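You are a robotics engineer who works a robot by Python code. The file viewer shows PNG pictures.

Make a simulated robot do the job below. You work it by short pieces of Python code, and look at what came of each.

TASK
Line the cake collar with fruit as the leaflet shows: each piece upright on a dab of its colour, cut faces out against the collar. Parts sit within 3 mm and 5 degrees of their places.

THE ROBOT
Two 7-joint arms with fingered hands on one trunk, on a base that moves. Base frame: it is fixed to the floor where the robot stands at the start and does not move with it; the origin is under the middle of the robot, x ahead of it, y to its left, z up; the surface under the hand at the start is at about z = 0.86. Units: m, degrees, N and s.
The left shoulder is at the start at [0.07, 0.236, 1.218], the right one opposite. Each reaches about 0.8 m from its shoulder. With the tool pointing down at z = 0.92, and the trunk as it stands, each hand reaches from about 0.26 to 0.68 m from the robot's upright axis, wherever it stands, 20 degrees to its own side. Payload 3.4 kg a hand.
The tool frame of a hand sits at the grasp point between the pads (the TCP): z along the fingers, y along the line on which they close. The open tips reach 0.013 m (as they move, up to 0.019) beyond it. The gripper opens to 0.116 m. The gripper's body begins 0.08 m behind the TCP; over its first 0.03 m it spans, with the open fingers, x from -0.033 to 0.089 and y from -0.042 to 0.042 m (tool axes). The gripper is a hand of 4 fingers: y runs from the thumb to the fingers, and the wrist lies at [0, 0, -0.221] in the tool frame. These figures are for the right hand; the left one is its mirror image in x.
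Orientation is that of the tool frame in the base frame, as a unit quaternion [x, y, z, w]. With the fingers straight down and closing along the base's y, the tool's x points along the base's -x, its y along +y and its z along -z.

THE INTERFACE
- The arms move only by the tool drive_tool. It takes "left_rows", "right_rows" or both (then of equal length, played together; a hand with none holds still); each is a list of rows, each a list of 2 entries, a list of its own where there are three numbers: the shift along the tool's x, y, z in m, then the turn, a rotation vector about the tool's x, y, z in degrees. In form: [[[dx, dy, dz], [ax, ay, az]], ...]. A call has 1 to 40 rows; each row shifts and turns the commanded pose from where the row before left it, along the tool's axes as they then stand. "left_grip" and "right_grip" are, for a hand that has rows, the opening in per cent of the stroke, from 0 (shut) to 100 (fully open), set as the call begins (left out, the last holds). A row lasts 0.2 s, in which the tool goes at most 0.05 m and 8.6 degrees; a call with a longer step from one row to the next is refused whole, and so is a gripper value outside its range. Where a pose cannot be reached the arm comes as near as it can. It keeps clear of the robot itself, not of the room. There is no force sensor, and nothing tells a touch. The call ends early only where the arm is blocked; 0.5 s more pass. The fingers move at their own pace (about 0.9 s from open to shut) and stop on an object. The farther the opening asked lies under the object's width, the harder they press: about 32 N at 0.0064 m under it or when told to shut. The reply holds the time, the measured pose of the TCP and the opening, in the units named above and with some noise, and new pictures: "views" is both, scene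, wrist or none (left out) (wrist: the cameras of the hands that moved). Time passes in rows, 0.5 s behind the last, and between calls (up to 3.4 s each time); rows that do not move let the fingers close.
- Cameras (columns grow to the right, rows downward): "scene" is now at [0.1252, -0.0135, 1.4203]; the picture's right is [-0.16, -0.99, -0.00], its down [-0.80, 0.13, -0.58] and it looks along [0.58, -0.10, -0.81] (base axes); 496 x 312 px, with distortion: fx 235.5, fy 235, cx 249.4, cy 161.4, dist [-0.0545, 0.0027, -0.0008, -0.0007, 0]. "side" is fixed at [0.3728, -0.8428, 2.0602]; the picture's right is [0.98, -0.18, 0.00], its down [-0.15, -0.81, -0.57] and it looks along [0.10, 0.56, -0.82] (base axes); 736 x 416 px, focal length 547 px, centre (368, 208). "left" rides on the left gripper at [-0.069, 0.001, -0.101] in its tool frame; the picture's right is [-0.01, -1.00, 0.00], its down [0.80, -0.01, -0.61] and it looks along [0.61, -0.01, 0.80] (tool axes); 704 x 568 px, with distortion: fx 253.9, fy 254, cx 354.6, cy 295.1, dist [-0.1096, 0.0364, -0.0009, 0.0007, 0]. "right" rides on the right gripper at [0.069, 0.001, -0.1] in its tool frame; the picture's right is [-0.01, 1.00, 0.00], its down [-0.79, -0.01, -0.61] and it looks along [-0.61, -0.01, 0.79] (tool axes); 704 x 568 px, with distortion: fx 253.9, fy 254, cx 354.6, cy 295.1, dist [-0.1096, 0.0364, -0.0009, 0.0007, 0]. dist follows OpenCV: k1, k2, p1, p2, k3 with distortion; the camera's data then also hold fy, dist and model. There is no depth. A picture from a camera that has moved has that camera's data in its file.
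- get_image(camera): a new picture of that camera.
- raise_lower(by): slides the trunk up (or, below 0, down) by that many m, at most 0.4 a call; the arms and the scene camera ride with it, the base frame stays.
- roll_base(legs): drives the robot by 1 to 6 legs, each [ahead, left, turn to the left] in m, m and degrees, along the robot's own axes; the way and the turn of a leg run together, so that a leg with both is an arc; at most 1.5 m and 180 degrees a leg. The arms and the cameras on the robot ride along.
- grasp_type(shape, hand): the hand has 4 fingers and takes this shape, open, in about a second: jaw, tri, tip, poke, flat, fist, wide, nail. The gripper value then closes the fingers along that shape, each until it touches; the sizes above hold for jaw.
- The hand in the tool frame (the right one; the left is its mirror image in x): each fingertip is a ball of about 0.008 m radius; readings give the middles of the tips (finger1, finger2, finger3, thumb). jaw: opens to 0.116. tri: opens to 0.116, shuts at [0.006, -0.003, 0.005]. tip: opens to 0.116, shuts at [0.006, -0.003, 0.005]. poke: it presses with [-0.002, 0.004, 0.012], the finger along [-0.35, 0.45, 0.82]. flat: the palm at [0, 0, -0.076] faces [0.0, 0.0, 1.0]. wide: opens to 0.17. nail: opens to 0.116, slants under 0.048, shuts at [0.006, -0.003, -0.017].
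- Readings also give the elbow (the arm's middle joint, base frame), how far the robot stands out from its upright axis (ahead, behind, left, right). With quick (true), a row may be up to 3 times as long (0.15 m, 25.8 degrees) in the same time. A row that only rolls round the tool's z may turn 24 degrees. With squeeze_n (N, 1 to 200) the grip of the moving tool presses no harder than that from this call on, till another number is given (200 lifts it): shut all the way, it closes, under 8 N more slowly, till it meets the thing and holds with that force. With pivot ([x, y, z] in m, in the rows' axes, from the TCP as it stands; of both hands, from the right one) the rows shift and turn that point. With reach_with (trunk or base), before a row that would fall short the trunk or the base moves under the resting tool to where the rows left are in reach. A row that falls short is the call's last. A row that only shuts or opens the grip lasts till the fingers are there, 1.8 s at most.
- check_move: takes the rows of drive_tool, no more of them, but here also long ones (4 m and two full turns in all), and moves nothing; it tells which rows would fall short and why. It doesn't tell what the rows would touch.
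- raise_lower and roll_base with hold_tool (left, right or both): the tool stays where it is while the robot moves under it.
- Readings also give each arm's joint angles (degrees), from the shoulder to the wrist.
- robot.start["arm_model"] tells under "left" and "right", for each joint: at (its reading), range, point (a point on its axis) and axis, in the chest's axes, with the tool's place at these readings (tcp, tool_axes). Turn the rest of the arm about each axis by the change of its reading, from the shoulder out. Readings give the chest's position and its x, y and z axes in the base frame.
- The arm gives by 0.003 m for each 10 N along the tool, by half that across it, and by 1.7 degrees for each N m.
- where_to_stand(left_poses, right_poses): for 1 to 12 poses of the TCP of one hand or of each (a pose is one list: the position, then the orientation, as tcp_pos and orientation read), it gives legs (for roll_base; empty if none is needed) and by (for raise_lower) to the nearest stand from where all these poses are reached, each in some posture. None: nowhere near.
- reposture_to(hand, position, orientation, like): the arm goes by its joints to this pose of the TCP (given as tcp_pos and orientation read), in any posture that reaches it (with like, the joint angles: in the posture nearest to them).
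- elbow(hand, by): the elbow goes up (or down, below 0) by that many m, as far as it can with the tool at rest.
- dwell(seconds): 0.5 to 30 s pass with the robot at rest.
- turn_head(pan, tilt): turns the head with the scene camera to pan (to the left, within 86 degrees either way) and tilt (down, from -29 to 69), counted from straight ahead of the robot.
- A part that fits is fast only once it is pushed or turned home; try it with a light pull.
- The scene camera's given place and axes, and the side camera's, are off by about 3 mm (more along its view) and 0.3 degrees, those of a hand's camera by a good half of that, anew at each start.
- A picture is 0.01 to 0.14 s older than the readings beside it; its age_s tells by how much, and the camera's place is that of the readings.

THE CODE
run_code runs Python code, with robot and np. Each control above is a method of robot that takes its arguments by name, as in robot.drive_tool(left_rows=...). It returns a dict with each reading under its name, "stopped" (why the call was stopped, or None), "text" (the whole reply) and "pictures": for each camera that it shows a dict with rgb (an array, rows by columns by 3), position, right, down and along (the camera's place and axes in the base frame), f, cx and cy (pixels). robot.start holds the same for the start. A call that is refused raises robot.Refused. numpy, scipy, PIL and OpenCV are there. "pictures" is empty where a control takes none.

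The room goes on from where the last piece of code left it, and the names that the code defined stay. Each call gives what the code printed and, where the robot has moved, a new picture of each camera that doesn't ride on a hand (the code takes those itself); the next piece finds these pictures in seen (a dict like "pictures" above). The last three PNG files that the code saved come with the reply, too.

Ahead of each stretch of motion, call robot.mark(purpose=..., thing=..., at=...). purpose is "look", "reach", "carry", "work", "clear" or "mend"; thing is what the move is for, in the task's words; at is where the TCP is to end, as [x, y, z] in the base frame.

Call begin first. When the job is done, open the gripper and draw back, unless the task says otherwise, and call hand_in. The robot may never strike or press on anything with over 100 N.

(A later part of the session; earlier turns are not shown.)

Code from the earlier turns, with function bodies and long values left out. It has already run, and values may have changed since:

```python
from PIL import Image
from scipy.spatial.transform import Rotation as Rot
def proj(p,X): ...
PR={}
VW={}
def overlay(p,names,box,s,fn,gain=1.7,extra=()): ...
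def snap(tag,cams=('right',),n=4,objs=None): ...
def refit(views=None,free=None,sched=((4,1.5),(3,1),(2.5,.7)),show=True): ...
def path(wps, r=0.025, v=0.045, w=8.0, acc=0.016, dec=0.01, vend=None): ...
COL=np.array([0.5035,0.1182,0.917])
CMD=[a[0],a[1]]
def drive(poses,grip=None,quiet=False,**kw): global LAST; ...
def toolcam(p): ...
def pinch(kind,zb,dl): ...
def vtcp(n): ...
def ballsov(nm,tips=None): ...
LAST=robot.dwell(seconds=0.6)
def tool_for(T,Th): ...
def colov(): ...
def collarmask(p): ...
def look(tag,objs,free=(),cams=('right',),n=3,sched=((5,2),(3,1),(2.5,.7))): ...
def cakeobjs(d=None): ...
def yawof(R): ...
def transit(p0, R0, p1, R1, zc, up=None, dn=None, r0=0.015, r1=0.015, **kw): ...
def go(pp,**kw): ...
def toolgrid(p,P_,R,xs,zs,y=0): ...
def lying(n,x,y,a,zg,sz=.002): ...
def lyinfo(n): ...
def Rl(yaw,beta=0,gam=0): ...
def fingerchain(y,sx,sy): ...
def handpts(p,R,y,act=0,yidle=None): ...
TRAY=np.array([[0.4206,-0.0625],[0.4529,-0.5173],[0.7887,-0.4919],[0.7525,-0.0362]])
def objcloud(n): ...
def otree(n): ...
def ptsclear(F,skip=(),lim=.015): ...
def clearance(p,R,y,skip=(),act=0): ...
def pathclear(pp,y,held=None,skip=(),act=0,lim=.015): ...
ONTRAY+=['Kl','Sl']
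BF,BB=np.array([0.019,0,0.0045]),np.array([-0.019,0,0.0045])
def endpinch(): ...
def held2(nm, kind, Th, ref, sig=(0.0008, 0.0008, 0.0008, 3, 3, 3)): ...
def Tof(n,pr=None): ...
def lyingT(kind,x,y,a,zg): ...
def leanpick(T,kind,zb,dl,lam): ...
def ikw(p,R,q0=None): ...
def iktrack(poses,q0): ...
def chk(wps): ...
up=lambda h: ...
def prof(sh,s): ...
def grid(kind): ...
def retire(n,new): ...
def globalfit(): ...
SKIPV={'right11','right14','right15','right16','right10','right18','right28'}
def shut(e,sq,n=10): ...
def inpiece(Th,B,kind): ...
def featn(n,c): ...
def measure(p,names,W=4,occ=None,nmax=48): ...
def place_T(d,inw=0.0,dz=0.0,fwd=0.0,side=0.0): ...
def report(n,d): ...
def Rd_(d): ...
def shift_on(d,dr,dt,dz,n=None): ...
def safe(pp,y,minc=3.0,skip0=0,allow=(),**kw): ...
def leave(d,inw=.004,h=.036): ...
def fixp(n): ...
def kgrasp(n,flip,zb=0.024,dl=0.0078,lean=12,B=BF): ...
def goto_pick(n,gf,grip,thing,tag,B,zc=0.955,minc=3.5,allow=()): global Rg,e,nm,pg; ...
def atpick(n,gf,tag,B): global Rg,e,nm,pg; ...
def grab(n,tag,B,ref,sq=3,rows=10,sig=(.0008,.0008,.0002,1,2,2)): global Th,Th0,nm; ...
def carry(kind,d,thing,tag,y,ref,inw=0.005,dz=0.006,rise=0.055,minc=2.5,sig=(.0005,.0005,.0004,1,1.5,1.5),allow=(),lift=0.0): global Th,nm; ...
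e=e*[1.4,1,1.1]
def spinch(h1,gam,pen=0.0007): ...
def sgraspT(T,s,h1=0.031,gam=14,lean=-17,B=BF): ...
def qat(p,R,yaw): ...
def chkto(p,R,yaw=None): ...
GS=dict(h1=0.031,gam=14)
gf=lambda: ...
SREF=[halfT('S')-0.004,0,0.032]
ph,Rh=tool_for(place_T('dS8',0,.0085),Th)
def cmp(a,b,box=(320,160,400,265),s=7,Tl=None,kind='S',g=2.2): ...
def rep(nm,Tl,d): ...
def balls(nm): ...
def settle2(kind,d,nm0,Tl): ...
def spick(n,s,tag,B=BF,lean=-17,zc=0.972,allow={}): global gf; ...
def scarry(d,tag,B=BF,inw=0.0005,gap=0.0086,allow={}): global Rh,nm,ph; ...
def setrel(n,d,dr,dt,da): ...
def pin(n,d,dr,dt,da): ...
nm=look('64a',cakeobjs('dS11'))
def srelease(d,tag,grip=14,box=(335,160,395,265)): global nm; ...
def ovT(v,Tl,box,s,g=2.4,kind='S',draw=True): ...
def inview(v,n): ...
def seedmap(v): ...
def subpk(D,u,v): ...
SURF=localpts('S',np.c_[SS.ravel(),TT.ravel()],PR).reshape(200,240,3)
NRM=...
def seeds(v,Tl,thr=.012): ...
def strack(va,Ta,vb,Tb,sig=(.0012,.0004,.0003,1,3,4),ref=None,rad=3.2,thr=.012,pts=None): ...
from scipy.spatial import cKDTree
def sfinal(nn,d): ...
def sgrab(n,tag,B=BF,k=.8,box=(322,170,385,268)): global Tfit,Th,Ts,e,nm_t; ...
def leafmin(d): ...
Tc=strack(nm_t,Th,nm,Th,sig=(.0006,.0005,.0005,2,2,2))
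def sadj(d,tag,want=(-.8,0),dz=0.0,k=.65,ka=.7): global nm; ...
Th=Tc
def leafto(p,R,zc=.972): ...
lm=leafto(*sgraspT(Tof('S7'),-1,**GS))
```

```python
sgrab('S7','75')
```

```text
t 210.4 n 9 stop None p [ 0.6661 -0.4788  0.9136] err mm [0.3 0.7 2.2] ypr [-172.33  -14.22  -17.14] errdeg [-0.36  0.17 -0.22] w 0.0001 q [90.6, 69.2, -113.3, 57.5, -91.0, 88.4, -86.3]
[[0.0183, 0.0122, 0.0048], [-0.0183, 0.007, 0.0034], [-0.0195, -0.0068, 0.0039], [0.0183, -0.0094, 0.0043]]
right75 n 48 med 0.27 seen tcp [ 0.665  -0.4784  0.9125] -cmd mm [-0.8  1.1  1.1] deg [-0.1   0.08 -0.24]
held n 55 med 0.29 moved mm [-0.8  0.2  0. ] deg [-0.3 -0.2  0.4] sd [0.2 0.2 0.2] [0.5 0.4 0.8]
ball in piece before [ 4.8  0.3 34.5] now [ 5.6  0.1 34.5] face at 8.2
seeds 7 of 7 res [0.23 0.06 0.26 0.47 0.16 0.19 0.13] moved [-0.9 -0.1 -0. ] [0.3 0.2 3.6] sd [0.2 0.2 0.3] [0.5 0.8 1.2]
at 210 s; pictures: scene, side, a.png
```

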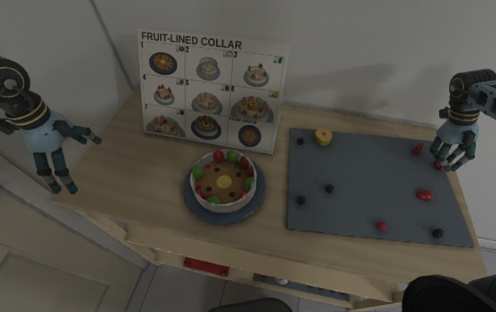

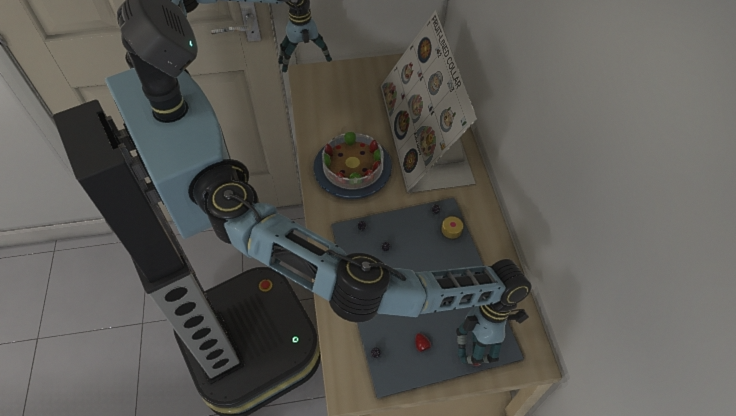

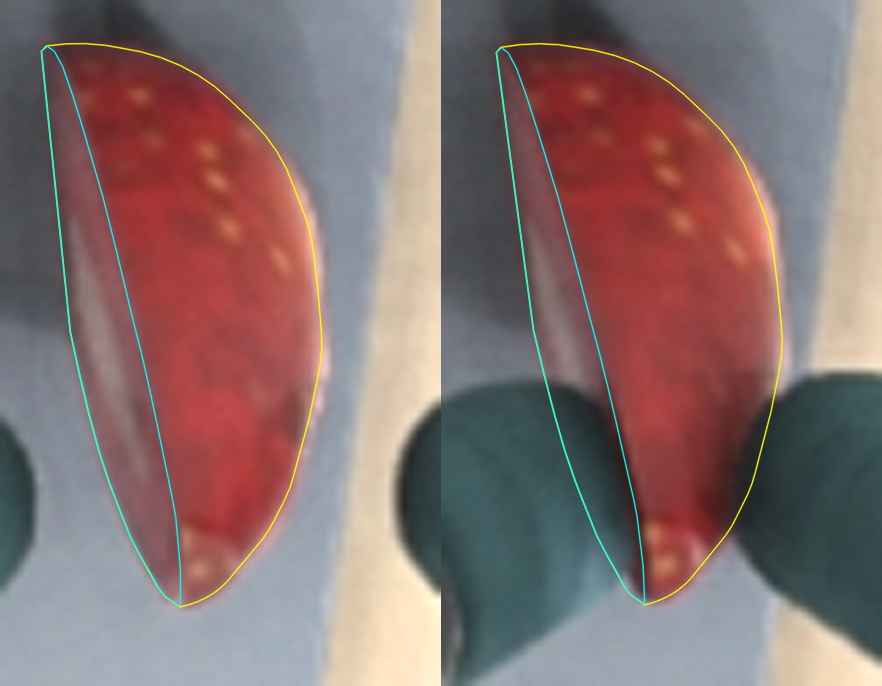

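```python
def scarry(d,tag,B=BF,inw=0.001,gap=0.0082,off=(.0005,-.0014,0),allow={}):
    global nm,ph,Rh,Tc
    ph,Rh=tool_for(place_T(d,inw,0),Th)
    zb=min((ph+Rh@(B+[0,sy*.0112,0]))[2] for sy in(1,-1));dz=COL[2]+gap-zb;ph=ph+up(dz)+off;print('dz',round(dz*1e3,1))
    pp=transit(*CMD,ph,Rh,ph[2]-dz+.056,r0=.02,r1=.012,acc=.010,dec=.005)
    lm=pathclear(pp,.011,lim=.1).get('leaf',99);print('leaf',lm);assert lm>25
    safe(pp,.011,2.5,held=('S',Th),act=int(np.sign(B[0])),allow=dict({'*tray':-1,'collar':0.0,'*collar':.5},**allow).items())
    robot.mark(purpose='carry',thing='strawberry half',at=[float(x) for x in ph])
    go(pp);print(LAST['right_fingertips'])
    nm=look(tag,cakeobjs(d));rep(nm,Th,d);balls(nm);box=(320,160,400,265) if B[0]>0 else (315,215,395,320)
    Image.fromarray(np.hstack([ovT(nm_t,Th,box,7),ovT(nm,Th,box,7)])).save('a.png')
    try: Tc=strack(nm_t,Th,nm,Th,sig=(.0006,.0005,.0005,2,2,2));rep(nm,Tc,d)
    except Exception as ex: print('no seeds',ex);Tc=Th
scarry('dS4','76')
```

```text
dz 7.1
leaf 90.3
rows 25 clear {'collar': 0.2, '*tray': 0.7, '*collar': 3.8, 'Sp5': 6.4, '*sponge': 6.9, '*Kp3': 7.0, '*Sp5': 7.2, '*table': 8.1}
t 216.8 n 25 stop None p [0.4558 0.1796 0.9384] err mm [-0.3  2.7  0.9] ypr [-156.25  -14.13  -16.88] errdeg [-0.07 -0.16 -0.01] w 0.0 q [87.4, -18.9, -104.9, 43.2, -74.0, 99.3, -29.6]
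[[0.0183, 0.0122, 0.0048], [-0.0183, 0.007, 0.0034], [-0.0195, -0.0068, 0.0039], [0.0183, -0.0094, 0.0043]]
right76 n 404 med 0.26 seen tcp [0.455  0.179  0.9387] -cmd mm [-1.1  2.1  1.2] deg [-0.18  0.05 -0.01]
foot [-0.2  0.4  8.3] middle [-0.2  0.3  8.3] deg [ 0.1  0.1 -0. ]
balls r/over rim [(62.5, 15.0), (80.3, 25.5), (92.8, 22.0), (83.6, 10.2)]
seeds 8 of 9 res [0.01 0.18 0.3  0.11 0.23 0.38 0.5  0.48] moved [ 0.2 -0.8 -0.7] [ 2.8 -1.1  0.5] sd [0.2 0.4 0.6] [0.6 0.8 1.1]
foot [0.6 1.1 7.6] middle [0.4 0.3 7.6] deg [ 2.9 -1.   0.5]
at 217 s; pictures: scene, side, a.png
```

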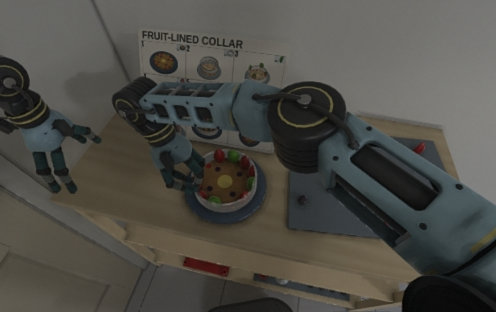

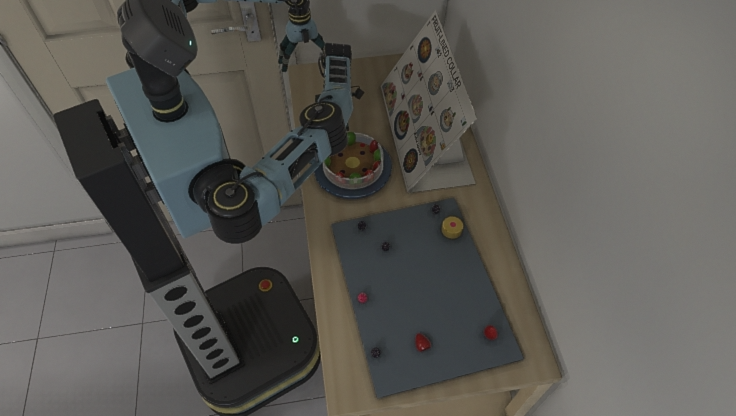

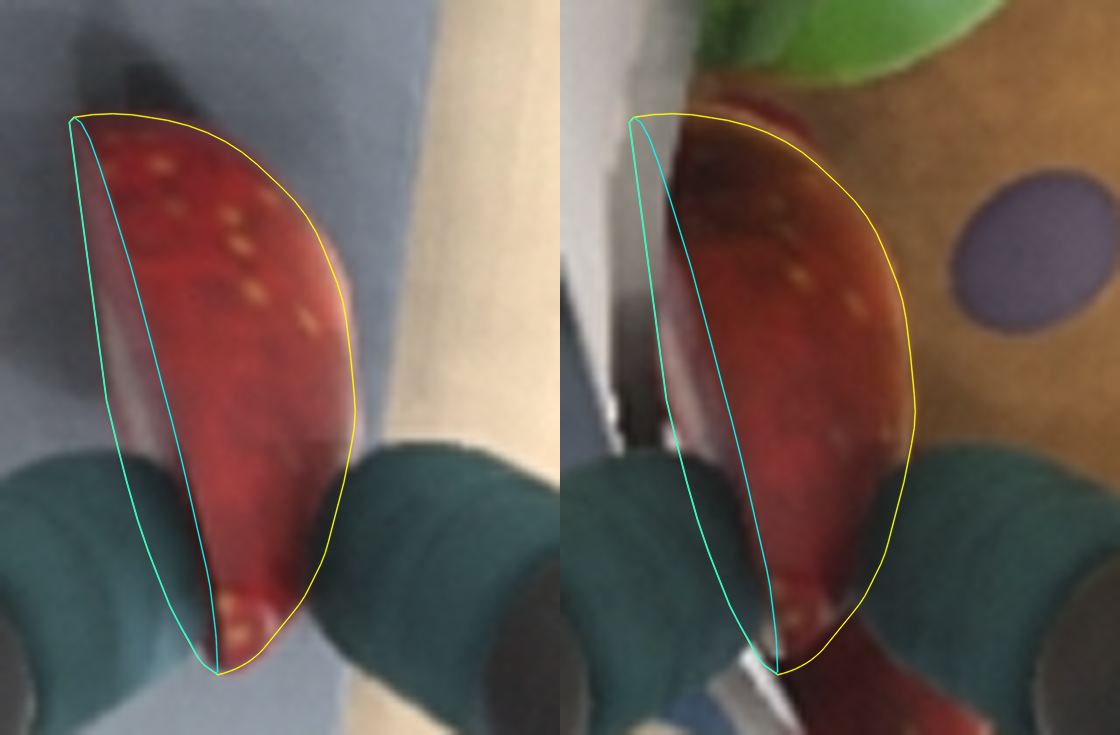

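```python
Th=Tc;nm_c=nm
srelease('dS4','77',box=(315,160,375,265));fin=sfinal('Sp4','dS4')
```

```text
t 217.9 n 1 stop None p [0.4562 0.1795 0.9387] err mm [0.1 2.6 1.2] ypr [-156.22  -14.21  -17.01] errdeg [-0.2  -0.07 -0.01] w 0.0189 q [87.4, -19.0, -104.9, 43.0, -74.0, 99.4, -29.7]
[[0.0186, 0.0172, 0.0054], [-0.0193, 0.0155, 0.0041], [-0.0189, -0.0159, 0.0037], [0.0185, -0.017, 0.004]]
right77 n 421 med 0.27 seen tcp [0.4554 0.179  0.939 ] -cmd mm [-0.8  2.   1.5] deg [-0.23  0.1  -0.01]
Sp4 at dS4 radial/tangent/up mm [ 1.7 -1.6 -0. ] deg [-0.  -0.   0.4]
seeds 6 of 8 res [2.24 0.11 0.08 0.34 0.13 0.31] moved [-0.2  2.4  0.1] [-0.1 -0.1  0.7] sd [0.2 0.2 0.2] [0.2 0.2 0.9]
by seeds [1.4 0.8 0.1] [-0.1 -0.1  1.1]
at 218 s; pictures: scene, side, a.png, b.png
```

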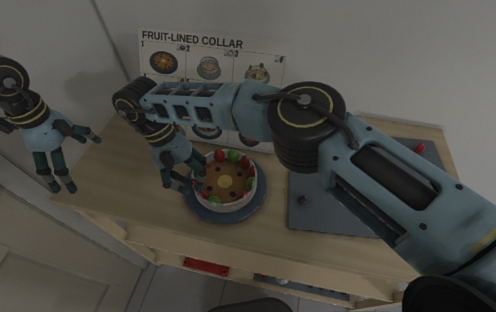

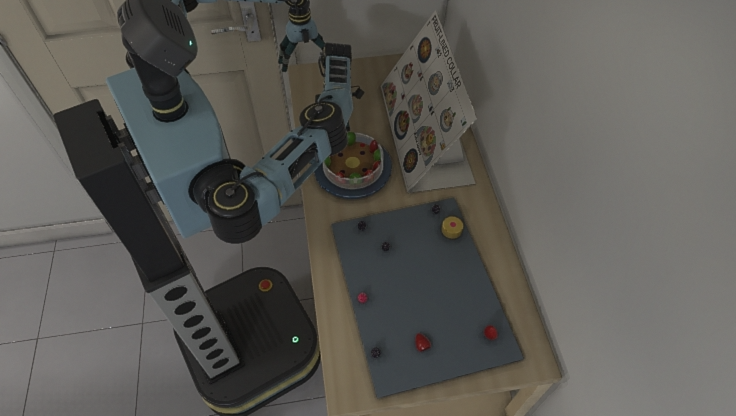

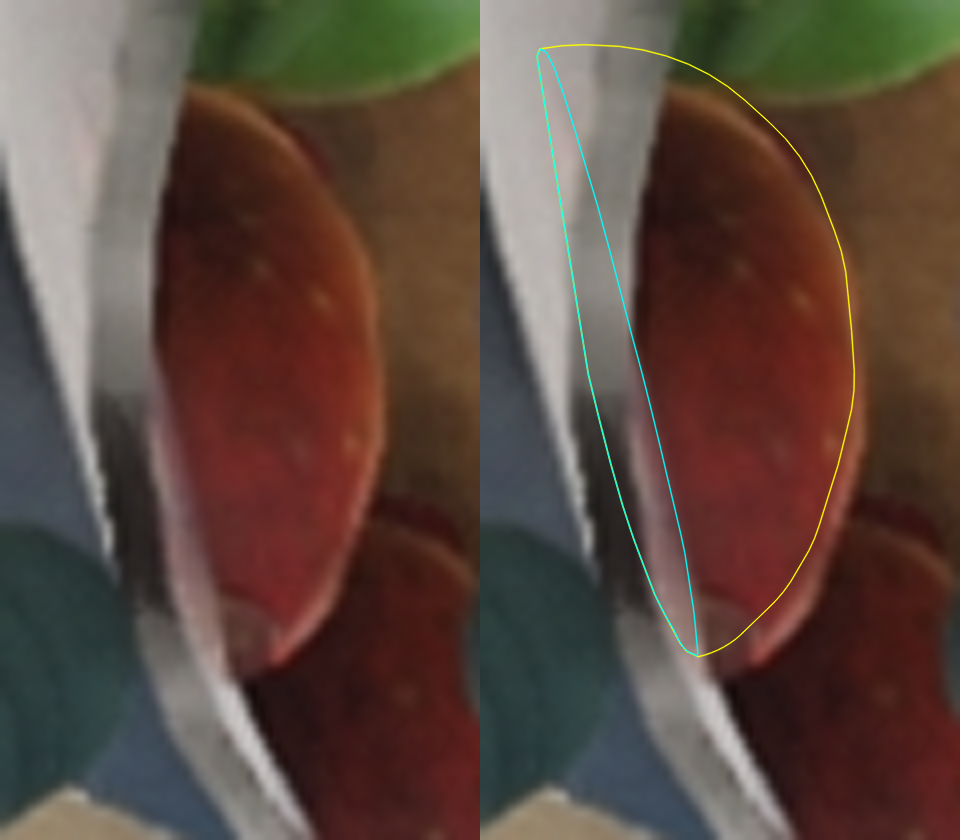

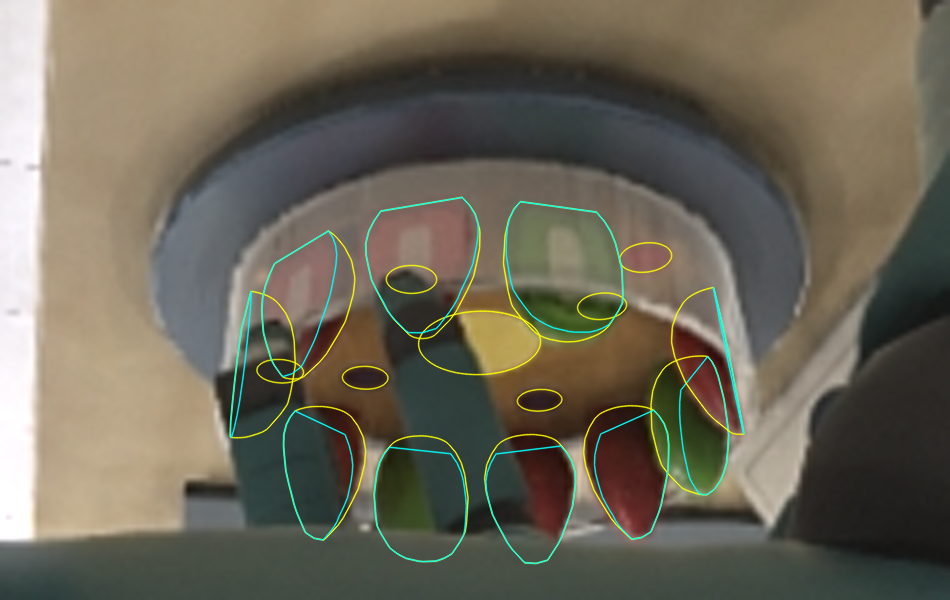

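```python
pin('Sp4','dS4',1.4,.8,1.1)
GS=dict(h1=0.0305,gam=14)
p,R=sgraspT(place_T('dS2',.001,.008),-1,lean=17,B=BB,**GS);print(clearance(p,R,.011,act=-1),clearance(p,R,.017))
lm=leafto(*sgraspT(Tof('S8'),-1,lean=17,B=BB,**GS));print('leaf',lm);assert lm is None or lm>25
spick('S8',-1,'78',B=BB,lean=17)
```

```text
{'collar': 0.0, 'Sp1': 6.1} {'collar': 0.2, 'Sp1': 9.4}
leaf 75.1
rows 22 clear {'collar': 3.8, 'Sp4': 4.6, 'S8': 6.7, 'Sp5': 13.2}
t 223.5 n 22 stop None p [ 0.7419 -0.4393  0.9117] err mm [1.4 1.7 0.3] ypr [120.69 -14.07  16.77] errdeg [0.03 0.22 0.28] w 0.0244 q [93.3, 58.4, -120.2, 52.3, -92.2, 77.9, -16.1]
right78 n 45 med 0.23 seen tcp [ 0.7397 -0.4396  0.9114] -cmd mm [-0.8  1.4 -0. ] deg [0.02 0.16 0.23]
S8 refit by [ 0.  -0.  -0.2] ball in piece [-4.4  1.6 33.4] e [ 0.9 -1.4 -0. ] rot [-0.   0.  -0.4]
[[0.0188, 0.0203, 0.0051], [-0.0192, 0.0201, 0.003], [-0.0185, -0.0197, 0.0044], [0.0187, -0.0195, 0.0037]]
at 224 s; pictures: scene, side, a.png
```

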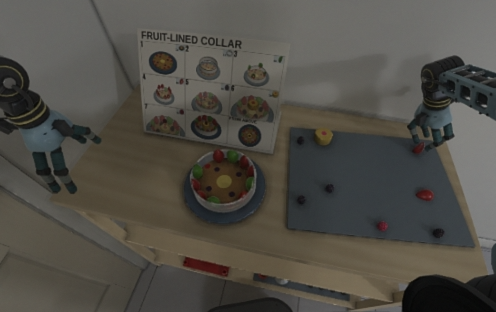

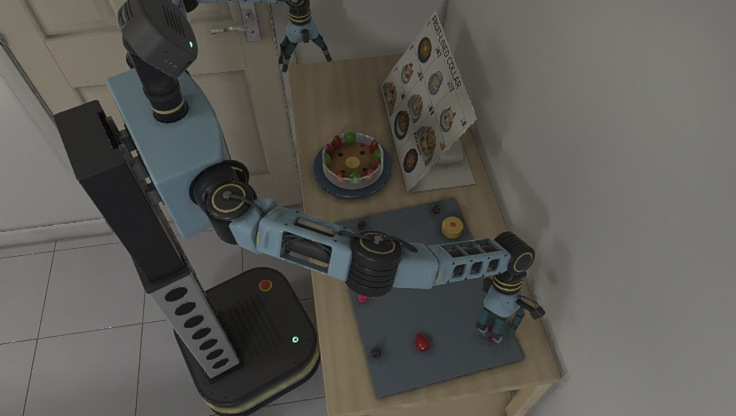

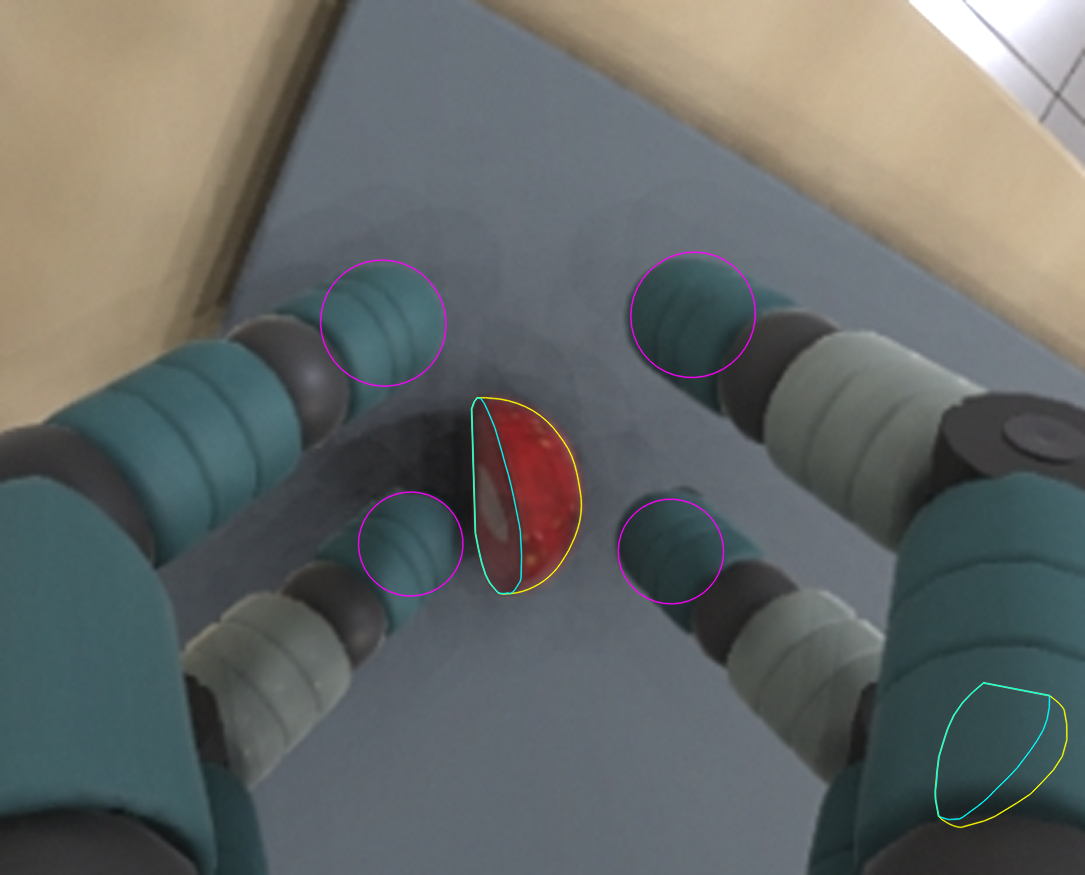

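```python
def look(tag,objs,free=(),cams=('right',),n=3,sched=((5,2),(3,1),(2.5,.7))):
    prev=[v for v in VW if v.startswith(cams[0])][-1]
    snap(tag,cams,n,objs);nm=cams[0]+tag
    VW[nm]['mask']|=collarmask(VW[nm])
    ms,s_=refit([nm],['v_'+nm]+list(free),sched,show=False)
    if not ms or sum(len(m['r']) for m in ms)<12:
        PR['v_'+nm]=PR['v_'+prev].copy();r=np.zeros(1);print('few marks: using last correction')
    else: r=np.concatenate([m['r'] for m in ms])
    pv,Rv=vtcp(nm)
    print(nm,'n',len(r),'med',round(float(np.median(np.abs(r))),2),'seen tcp',pv,'-cmd mm',np.round((pv-CMD[0])*1e3,1),'deg',np.round(Rot.from_matrix(Rv@CMD[1].T).as_rotvec(degrees=True),2))
    return nm
va=nm;Ta=inview(va,'S8');e=e*.8
shut(e,3,9);ONTRAY.remove('S8')
nm=look('79',ONTRAY);Th0=inview(nm,'S8');nm_t=nm
Tfit=held2(nm,'S',Th0,SREF,sig=(.0012,.0012,.0004,1,4,2));print(inpiece(Ta,BB,'S'),inpiece(Th0,BB,'S'),inpiece(Tfit,BB,'S'))
try: Ts=strack(va,Ta,nm,Th0,sig=(.0012,.0012,.0004,1,3,2.5));print(inpiece(Ts,BB,'S'))
except Exception as ex: print(ex)
box=(322,250,385,330)
Image.fromarray(np.hstack([ovT(va,Ta,box,8,g=2.6),ovT(nm,Tfit,box,8,g=2.6)])).save('a.png')
```

```text
t 225.5 n 9 stop None p [ 0.7407 -0.4405  0.9113] err mm [-0.5  1.5 -0.1] ypr [120.69 -14.07  16.77] errdeg [0.03 0.22 0.28] w 0.0 q [93.3, 58.4, -120.1, 52.1, -92.2, 77.9, -16.3]
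[[0.0196, 0.0055, 0.0046], [-0.0193, 0.0103, 0.0057], [-0.0188, -0.0122, 0.0048], [0.0181, -0.008, 0.005]]
few marks: using last correction
right79 n 1 med 0.0 seen tcp [ 0.7409 -0.4393  0.9114] -cmd mm [-0.4  2.7  0. ] deg [0.07 0.16 0.25]
held n 34 med 0.51 moved mm [ 3.6  0.9 -0.1] deg [ 0.1  6.  -3. ] sd [0.5 0.3 0.4] [0.8 1.1 1.5]
[-4.4  1.6 33.4] [-3.3  1.3 33.5] [-7.   0.3 33.3]
seeds 1 of 3 res [0.01] moved [-0.8 -0.2  0. ] [-0.   0.7 -0.6] sd [0.7 0.3 0.4] [1.  2.9 2.4]
[-2.6  1.5 33.5]
at 225 s; pictures: scene, side, a.png
```

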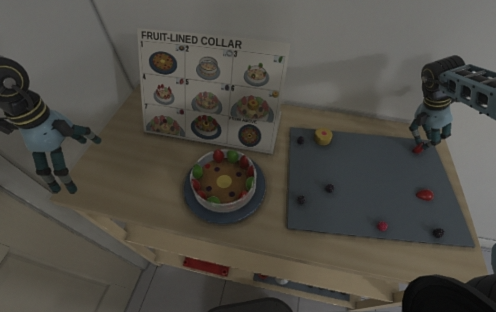

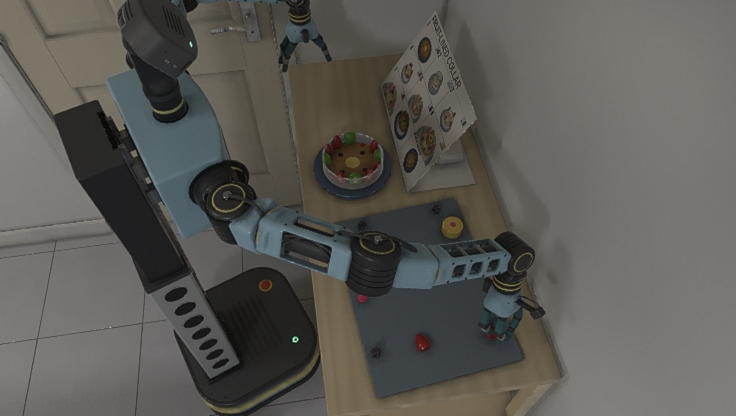

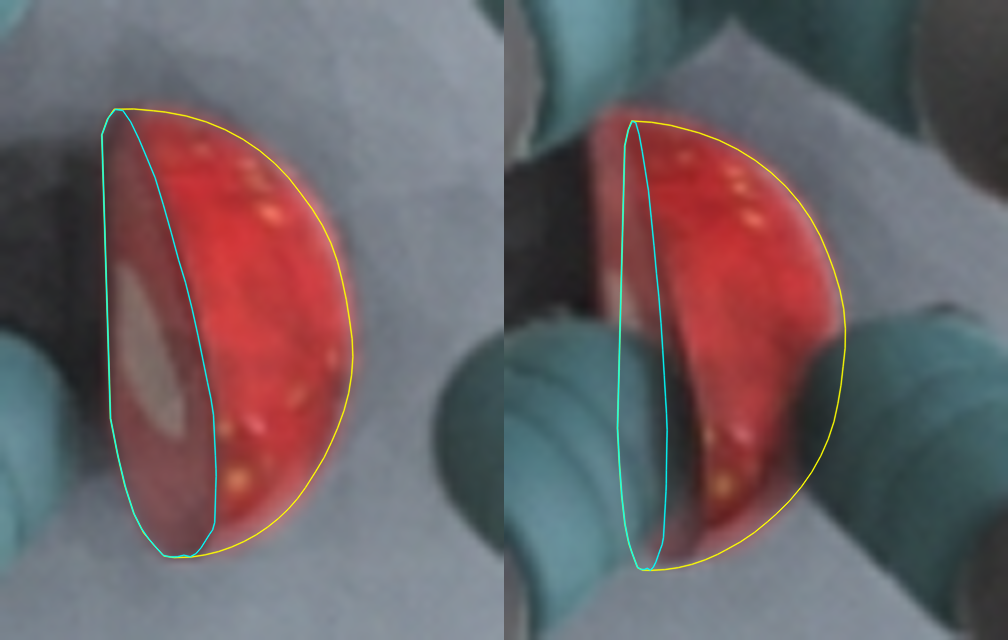

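```python
Tg=(Ta[0]+np.array([-.0005,-.0014,-.0001]),Ta[1])
print([(np.round(s[0]*1e3,1),round(float(s[1]),3)) for s in seeds(va,Ta,thr=.008)])
def backproj(v,Tl,uvs):
    q=toolcam(VW[v]);X=SURF.reshape(-1,3)@Tl[1].T+Tl[0];N=NRM.reshape(-1,3)@Tl[1].T;ok=(N*(q['position']-X)).sum(1)>0
    tr=cKDTree(proj(q,X[ok]));return [(SURF.reshape(-1,3)[ok][tr.query(u)[1]],1) for u in uvs]
uv=(np.array([(203,149),(247,162),(259,185),(270,212),(226,428),(237,480)])+.5)/8-.5+[322,250]
pts8=backproj(va,Ta,uv)
Th=strack(va,Ta,nm,Tg,sig=(.001,.0008,.0003,1,3,2.5),pts=pts8,rad=1.2);print(inpiece(Th,BB,'S'))
Image.fromarray(np.hstack([ovT(va,Ta,box,8,g=2.6),ovT(nm,Th,box,8,g=2.6)])).save('a.png')
```

```text
[(array([  0.2, -11.5,  23.3]), 0.077), (array([ 2.7, -6.3, 34.7]), 0.013), (array([ 1.8, -3. , 36.3]), 0.046)]
seeds 3 of 6 res [0.15 0.86 0.21] moved [-0.5  0.2  0. ] [-0.1 -1.7  1.9] sd [0.4 0.2 0.3] [0.9 2.  2.1]
[-5.1  1.  33.8]
at 225 s; pictures: a.png
```

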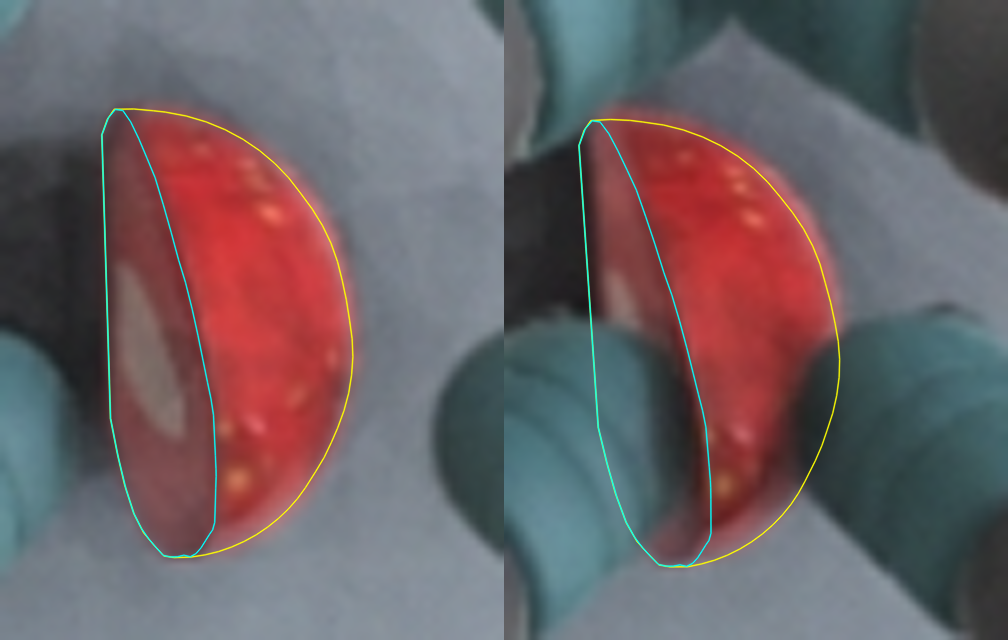

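```python
def tweak(Tl,dx=(0,0,0),da=(0,0,0),ref=None):
    ref=np.array(SREF if ref is None else ref);R=Tl[1]@Rot.from_rotvec(np.radians(da)).as_matrix();return Tl[0]+Tl[1]@(ref+np.array(dx)/1e3)-R@ref,R
Th=tweak(Tg,(0,0,0),(0,1.0,0));print(inpiece(Th,BB,'S'))
Image.fromarray(np.hstack([ovT(va,Ta,box,8,g=2.6),ovT(nm,Th,box,8,g=2.6)])).save('b.png')
scarry('dS2','80',B=BB,inw=.0012,off=(.0005,-.0018,0),allow={'collar':-.3})
```

```text
[-5.8  1.1 33.8]
dz 7.7
leaf 37.8
rows 24 clear {'collar': 0.3, '*tray': 1.3, '*collar': 3.0, 'Sp1': 6.1, '*Sp1': 6.7, '*Kp3': 7.0, '*sponge': 7.5, '*table': 8.7}
t 231.6 n 24 stop None p [0.5582 0.1681 0.9378] err mm [-0.5  1.5  0.5] ypr [146.63 -13.2   16.59] errdeg [-0.01  0.29  0.01] w 0.0 q [89.0, -20.0, -110.8, 34.8, -85.8, 94.9, 15.9]
[[0.0196, 0.0055, 0.0046], [-0.019, 0.0085, 0.0049], [-0.0188, -0.0122, 0.0048], [0.0181, -0.008, 0.005]]
right80 n 242 med 0.43 seen tcp [0.5588 0.1676 0.9384] -cmd mm [0.  0.9 1.1] deg [-0.1   0.36  0.25]
foot [-1.9 -0.8  8.9] middle [-1.8 -0.8  8.9] deg [0.2 0.3 0.3]
balls r/over rim [(77.0, 23.9), (61.4, 13.6), (81.6, 8.9), (87.9, 20.0)]
seeds 2 of 3 res [0.18 0.11] moved [-0.6 -1.  -0.1] [-2.9  1.7 -4.5] sd [0.5 0.5 0.5] [2.9 2.2 2.1]
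foot [-3.5 -3.   9. ] middle [-2.8 -2.4  8.9] deg [-2.7  2.  -4.2]
at 232 s; pictures: scene, side, b.png, a.png
```

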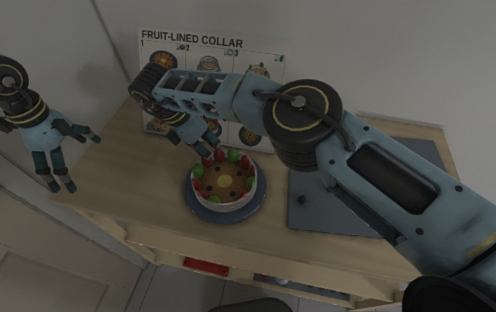

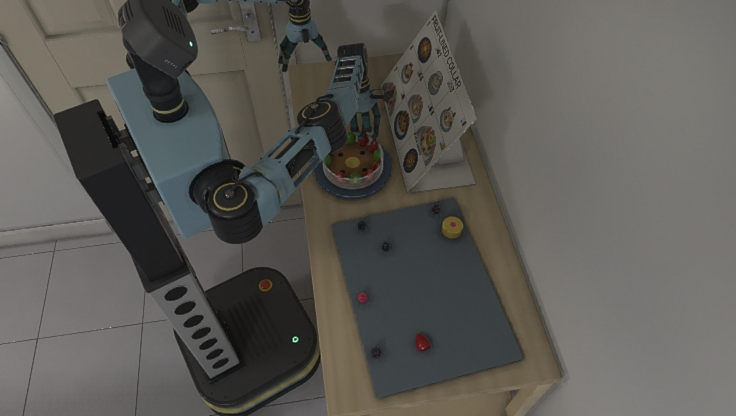

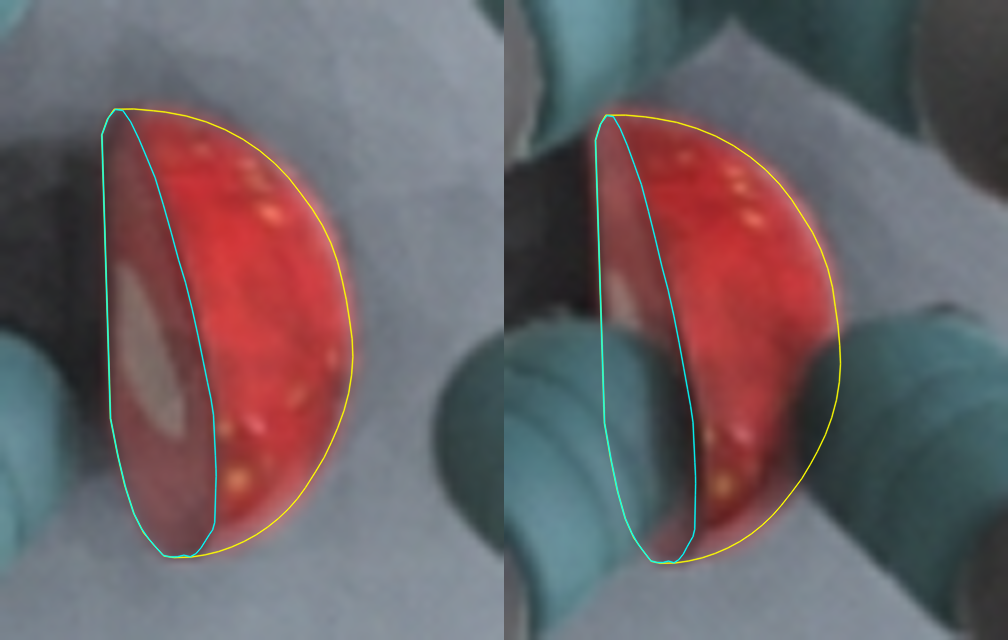

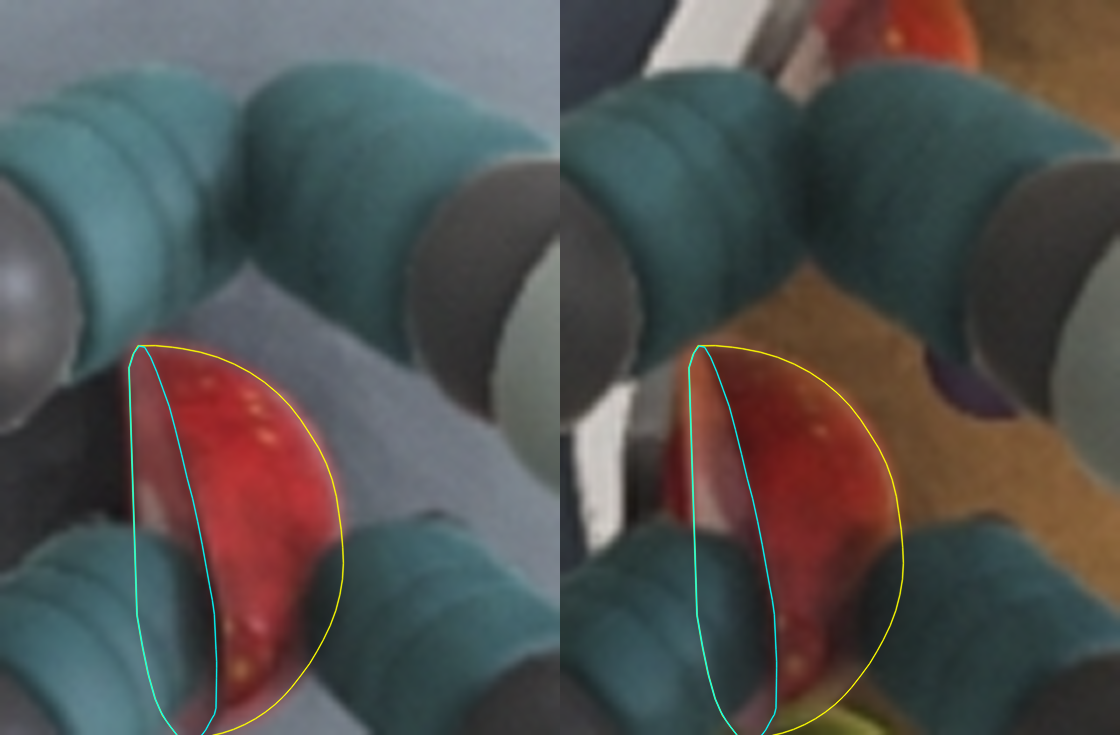

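```python
Th=(Th[0]+np.array([.0003,-.0004,.0002]),Th[1]);nm_c=nm
srelease('dS2','81',grip=16,box=(315,245,385,340))
```

```text
t 232.9 n 1 stop None p [0.5579 0.1681 0.938 ] err mm [-0.8  1.5  0.7] ypr [146.63 -13.2   16.59] errdeg [-0.01  0.29  0.01] w 0.0191 q [89.0, -20.0, -110.8, 34.9, -85.8, 94.9, 15.9]
[[0.018, 0.0172, 0.0049], [-0.0186, 0.0169, 0.0038], [-0.0185, -0.0183, 0.005], [0.018, -0.0171, 0.0044]]
right81 n 315 med 0.29 seen tcp [0.5584 0.1675 0.9388] -cmd mm [-0.3  0.9  1.5] deg [-0.09  0.33  0.21]
Sp2 at dS2 radial/tangent/up mm [ 0.2 -0.4 -0. ] deg [0.  0.  0.3]
at 233 s; pictures: scene, side, a.png, b.png
```

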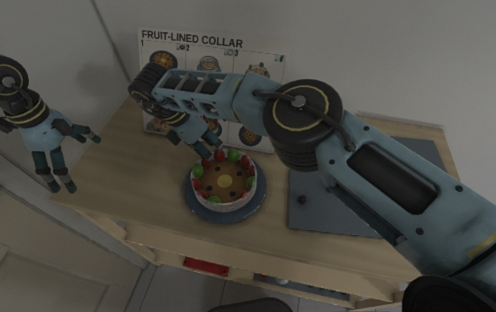

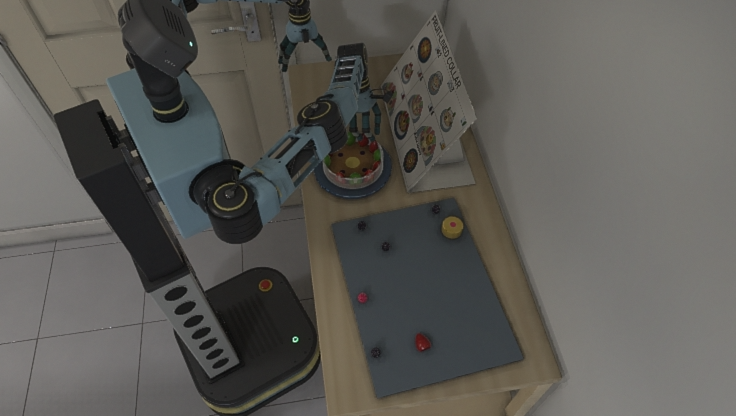

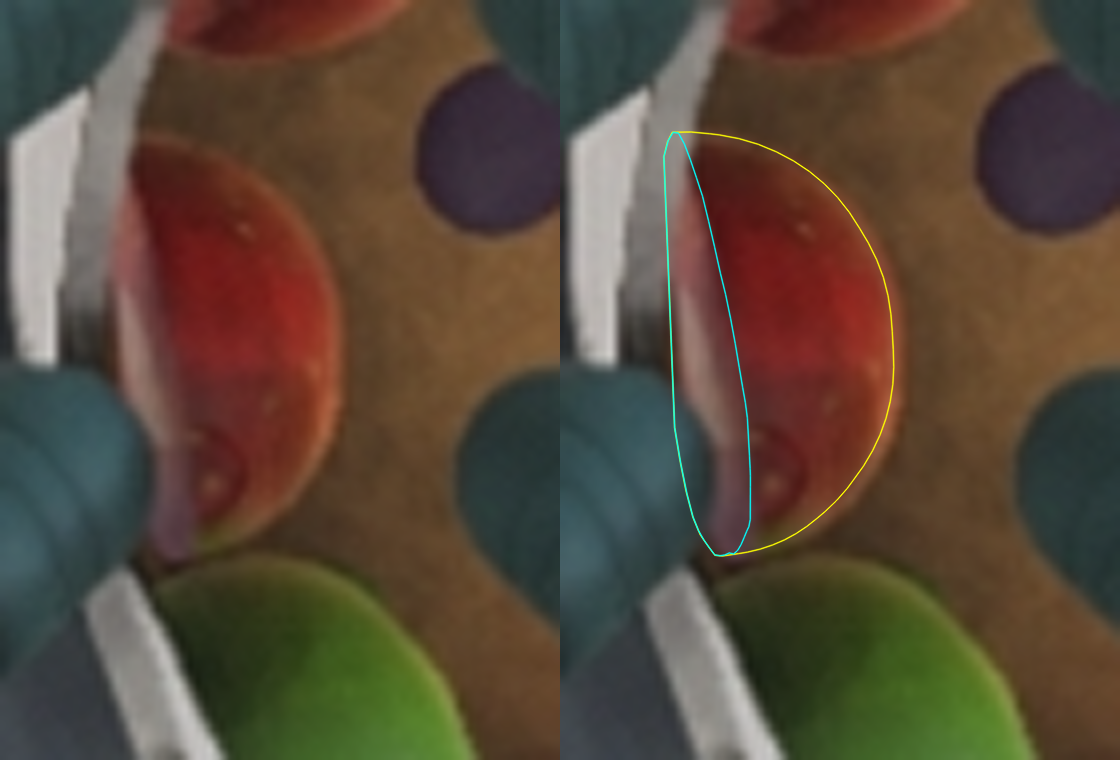

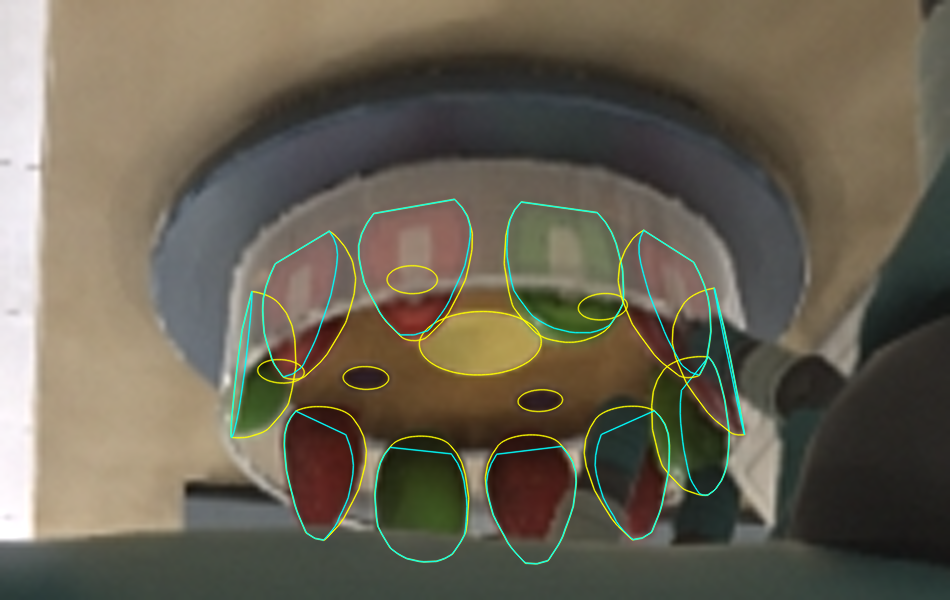

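```python
pin('Sp2','dS2',-.1,-.2,.3)
print(TRAY,ONTRAY);lyinfo('Sl')
for zb in (.010,.012,.0135,.015,.017,.020): print(zb,[np.round(x,4) for x in pinch('S',zb,.0083)[:2]])
for lam in (68,70,72):
    pg,Rg=leanpick(Tof('Sl'),'S',.0135,.0084,lam);print(lam,pg,clearance(pg,Rg,.031,act=-1),ptsclear(handpts(pg,Rg,.031),lim=.04))
    a=yawof(Rg);p0,R0=CMD
    w=[(p0+up(.04),R0),((p0+pg)/2+up(.09),Rl(125,25)),(pg+up(.08),Rl(a,50)),(pg+up(.04),Rg),(pg,Rg)]
    print(chk(w));pp=path([tuple(CMD)]+w,r=.02);print(len(pp),iktrack(pp,LAST['right_joint angles']))
```

```text
[[ 0.4206 -0.0625]
 [ 0.4529 -0.5173]
 [ 0.7887 -0.4919]
 [ 0.7525 -0.0362]] ['B1', 'B2', 'B3', 'B4', 'R', 'Y', 'Sl']
Sl face centre [ 0.5745 -0.4157  0.8683] tip dir 101.4
0.01 [np.float64(0.023), np.float64(20.4586)]
0.012 [np.float64(0.0229), np.float64(20.8061)]
0.0135 [np.float64(0.0228), np.float64(20.9625)]
0.015 [np.float64(0.0227), np.float64(21.9016)]
0.017 [np.float64(0.0223), np.float64(23.0543)]
0.02 [np.float64(0.0216), np.float64(24.3295)]
68 [ 0.5764 -0.425   0.896 ] {'tray': 0.3, 'table': 7.7, 'Sl': 7.9} {'tray': 0.3, 'table': 7.7, 'Sl': 7.9, 'B4': 36.9}
every row is in reach
21 (array([  96.,   62., -145.,  108., -135.,  105.,   70.]), np.float64(0.0002), array([ 0.447, -0.403,  1.209]))
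70 [ 0.5763 -0.4243  0.8961] {'tray': 0.3, 'table': 7.7, 'Sl': 7.9} {'tray': 0.3, 'table': 7.7, 'Sl': 7.9, 'B4': 36.8, 'B2': 39.7}
every row is in reach
21 (array([  94.,   61., -144.,  106., -134.,  106.,   71.]), np.float64(0.0002), array([ 0.451, -0.397,  1.206]))
72 [ 0.5761 -0.4236  0.8962] {'tray': 0.3, 'table': 7.7, 'Sl': 7.9} {'tray': 0.3, 'table': 7.7, 'Sl': 7.9, 'B2': 32.0, 'B4': 36.7}
every row is in reach
21 (array([  93.,   59., -144.,  105., -134.,  108.,   72.]), np.float64(0.0002), array([ 0.456, -0.391,  1.202]))
at 233 s; pictures: scene, side
```

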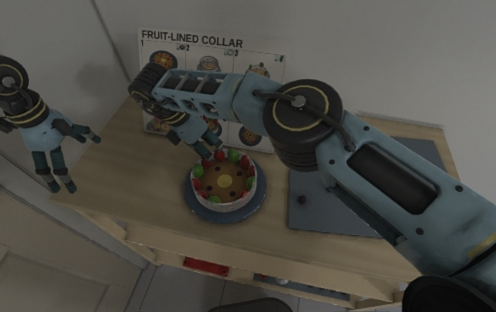

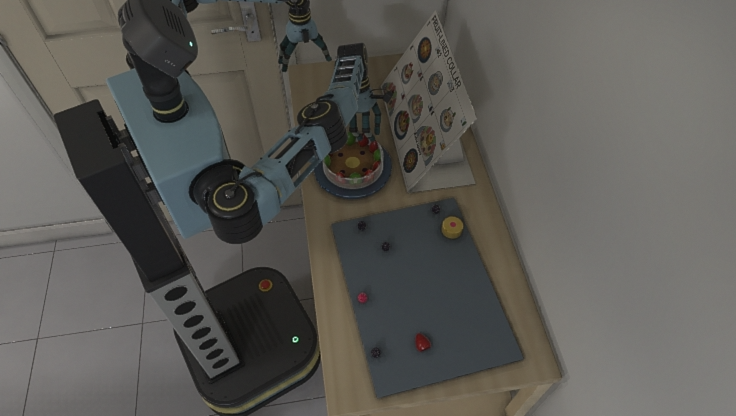

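```python
gf=lambda: leanpick(Tof('Sl'),'S',.0135,.0081,71)
pg,Rg=gf();a=yawof(Rg);p0,R0=CMD
w=[(p0,R0),(p0+up(.04),R0),((p0+pg)/2+up(.075),Rl(125,28)),(pg+up(.055)+[0,.04,0],Rl(a,58)),(pg+up(.025),Rg),(pg+up(.004),Rg)]
pp=path(w,r=[0,.012,.08,.03,.012,0],acc=.014,dec=.005)
safe(pp,.031,3.5,allow={'collar':-1.5,'Sp2':1.5}.items());print(pathclear(pp,.031,lim=.1).get('leaf'),pathclear(pp[3:],.031,lim=.03) if 0 else '')
robot.mark(purpose='mend',thing='strawberry half',at=[float(x) for x in pg])
go(pp,grip=40)
nm=look('82',ONTRAY);old=PR['Sl'].copy()
vs=[v for v in VW if 'Sl' in VW[v]['objs'] and v not in SKIPV and v.startswith('right')][-14:]
refit(vs,['Sl','v_'+nm],sched=((3,1),(2.5,.7)),show=False);print(np.round((PR['Sl']-old)*[1e3,1e3,57.3,1e3,57.3,57.3],1))
pg,Rg=gf();pv,Rv=vtcp(nm);e=pg+Rg@BB-pv-Rv@BB;print('e',np.round(e*1e3,1),inpiece(inview(nm,'Sl'),BB,'S'),np.round(Rot.from_matrix(Rg.T@Rv).as_rotvec(degrees=True),1),LAST['right_fingertips'])
overlay(VW[nm],ONTRAY,(200,150,510,400),3.5,'a.png',gain=1.8,extra=ballsov(nm))
```

```text
rows 21 clear {'tray': 4.0, 'collar': 9.0, 'Sl': 9.0, 'table': 11.4, 'Sp2': 14.1}
63.6 
t 238.4 n 21 stop None p [ 0.5773 -0.4218  0.9018] err mm [1.1 2.2 2. ] ypr [101.57   0.02  70.97] errdeg [ 0.03 -0.01  0.15] w 0.0464 q [89.5, 62.7, -138.0, 106.7, -137.6, 110.1, 68.9]
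right82 n 59 med 0.52 seen tcp [ 0.5766 -0.4227  0.9015] -cmd mm [0.4 1.3 1.7] deg [0.   0.   0.15]
[ 0.4 -0.  -0.   0.1 -0.   0. ]
e [-0.3 -1.4 -5.8] [-13.9  -0.6  14.8] [ 0.2  0.  -0.1] [[0.0188, 0.0313, 0.0046], [-0.0187, 0.0313, 0.0044], [-0.0195, -0.031, 0.0056], [0.0181, -0.0305, 0.0051]]
at 238 s; pictures: scene, side, a.png
```

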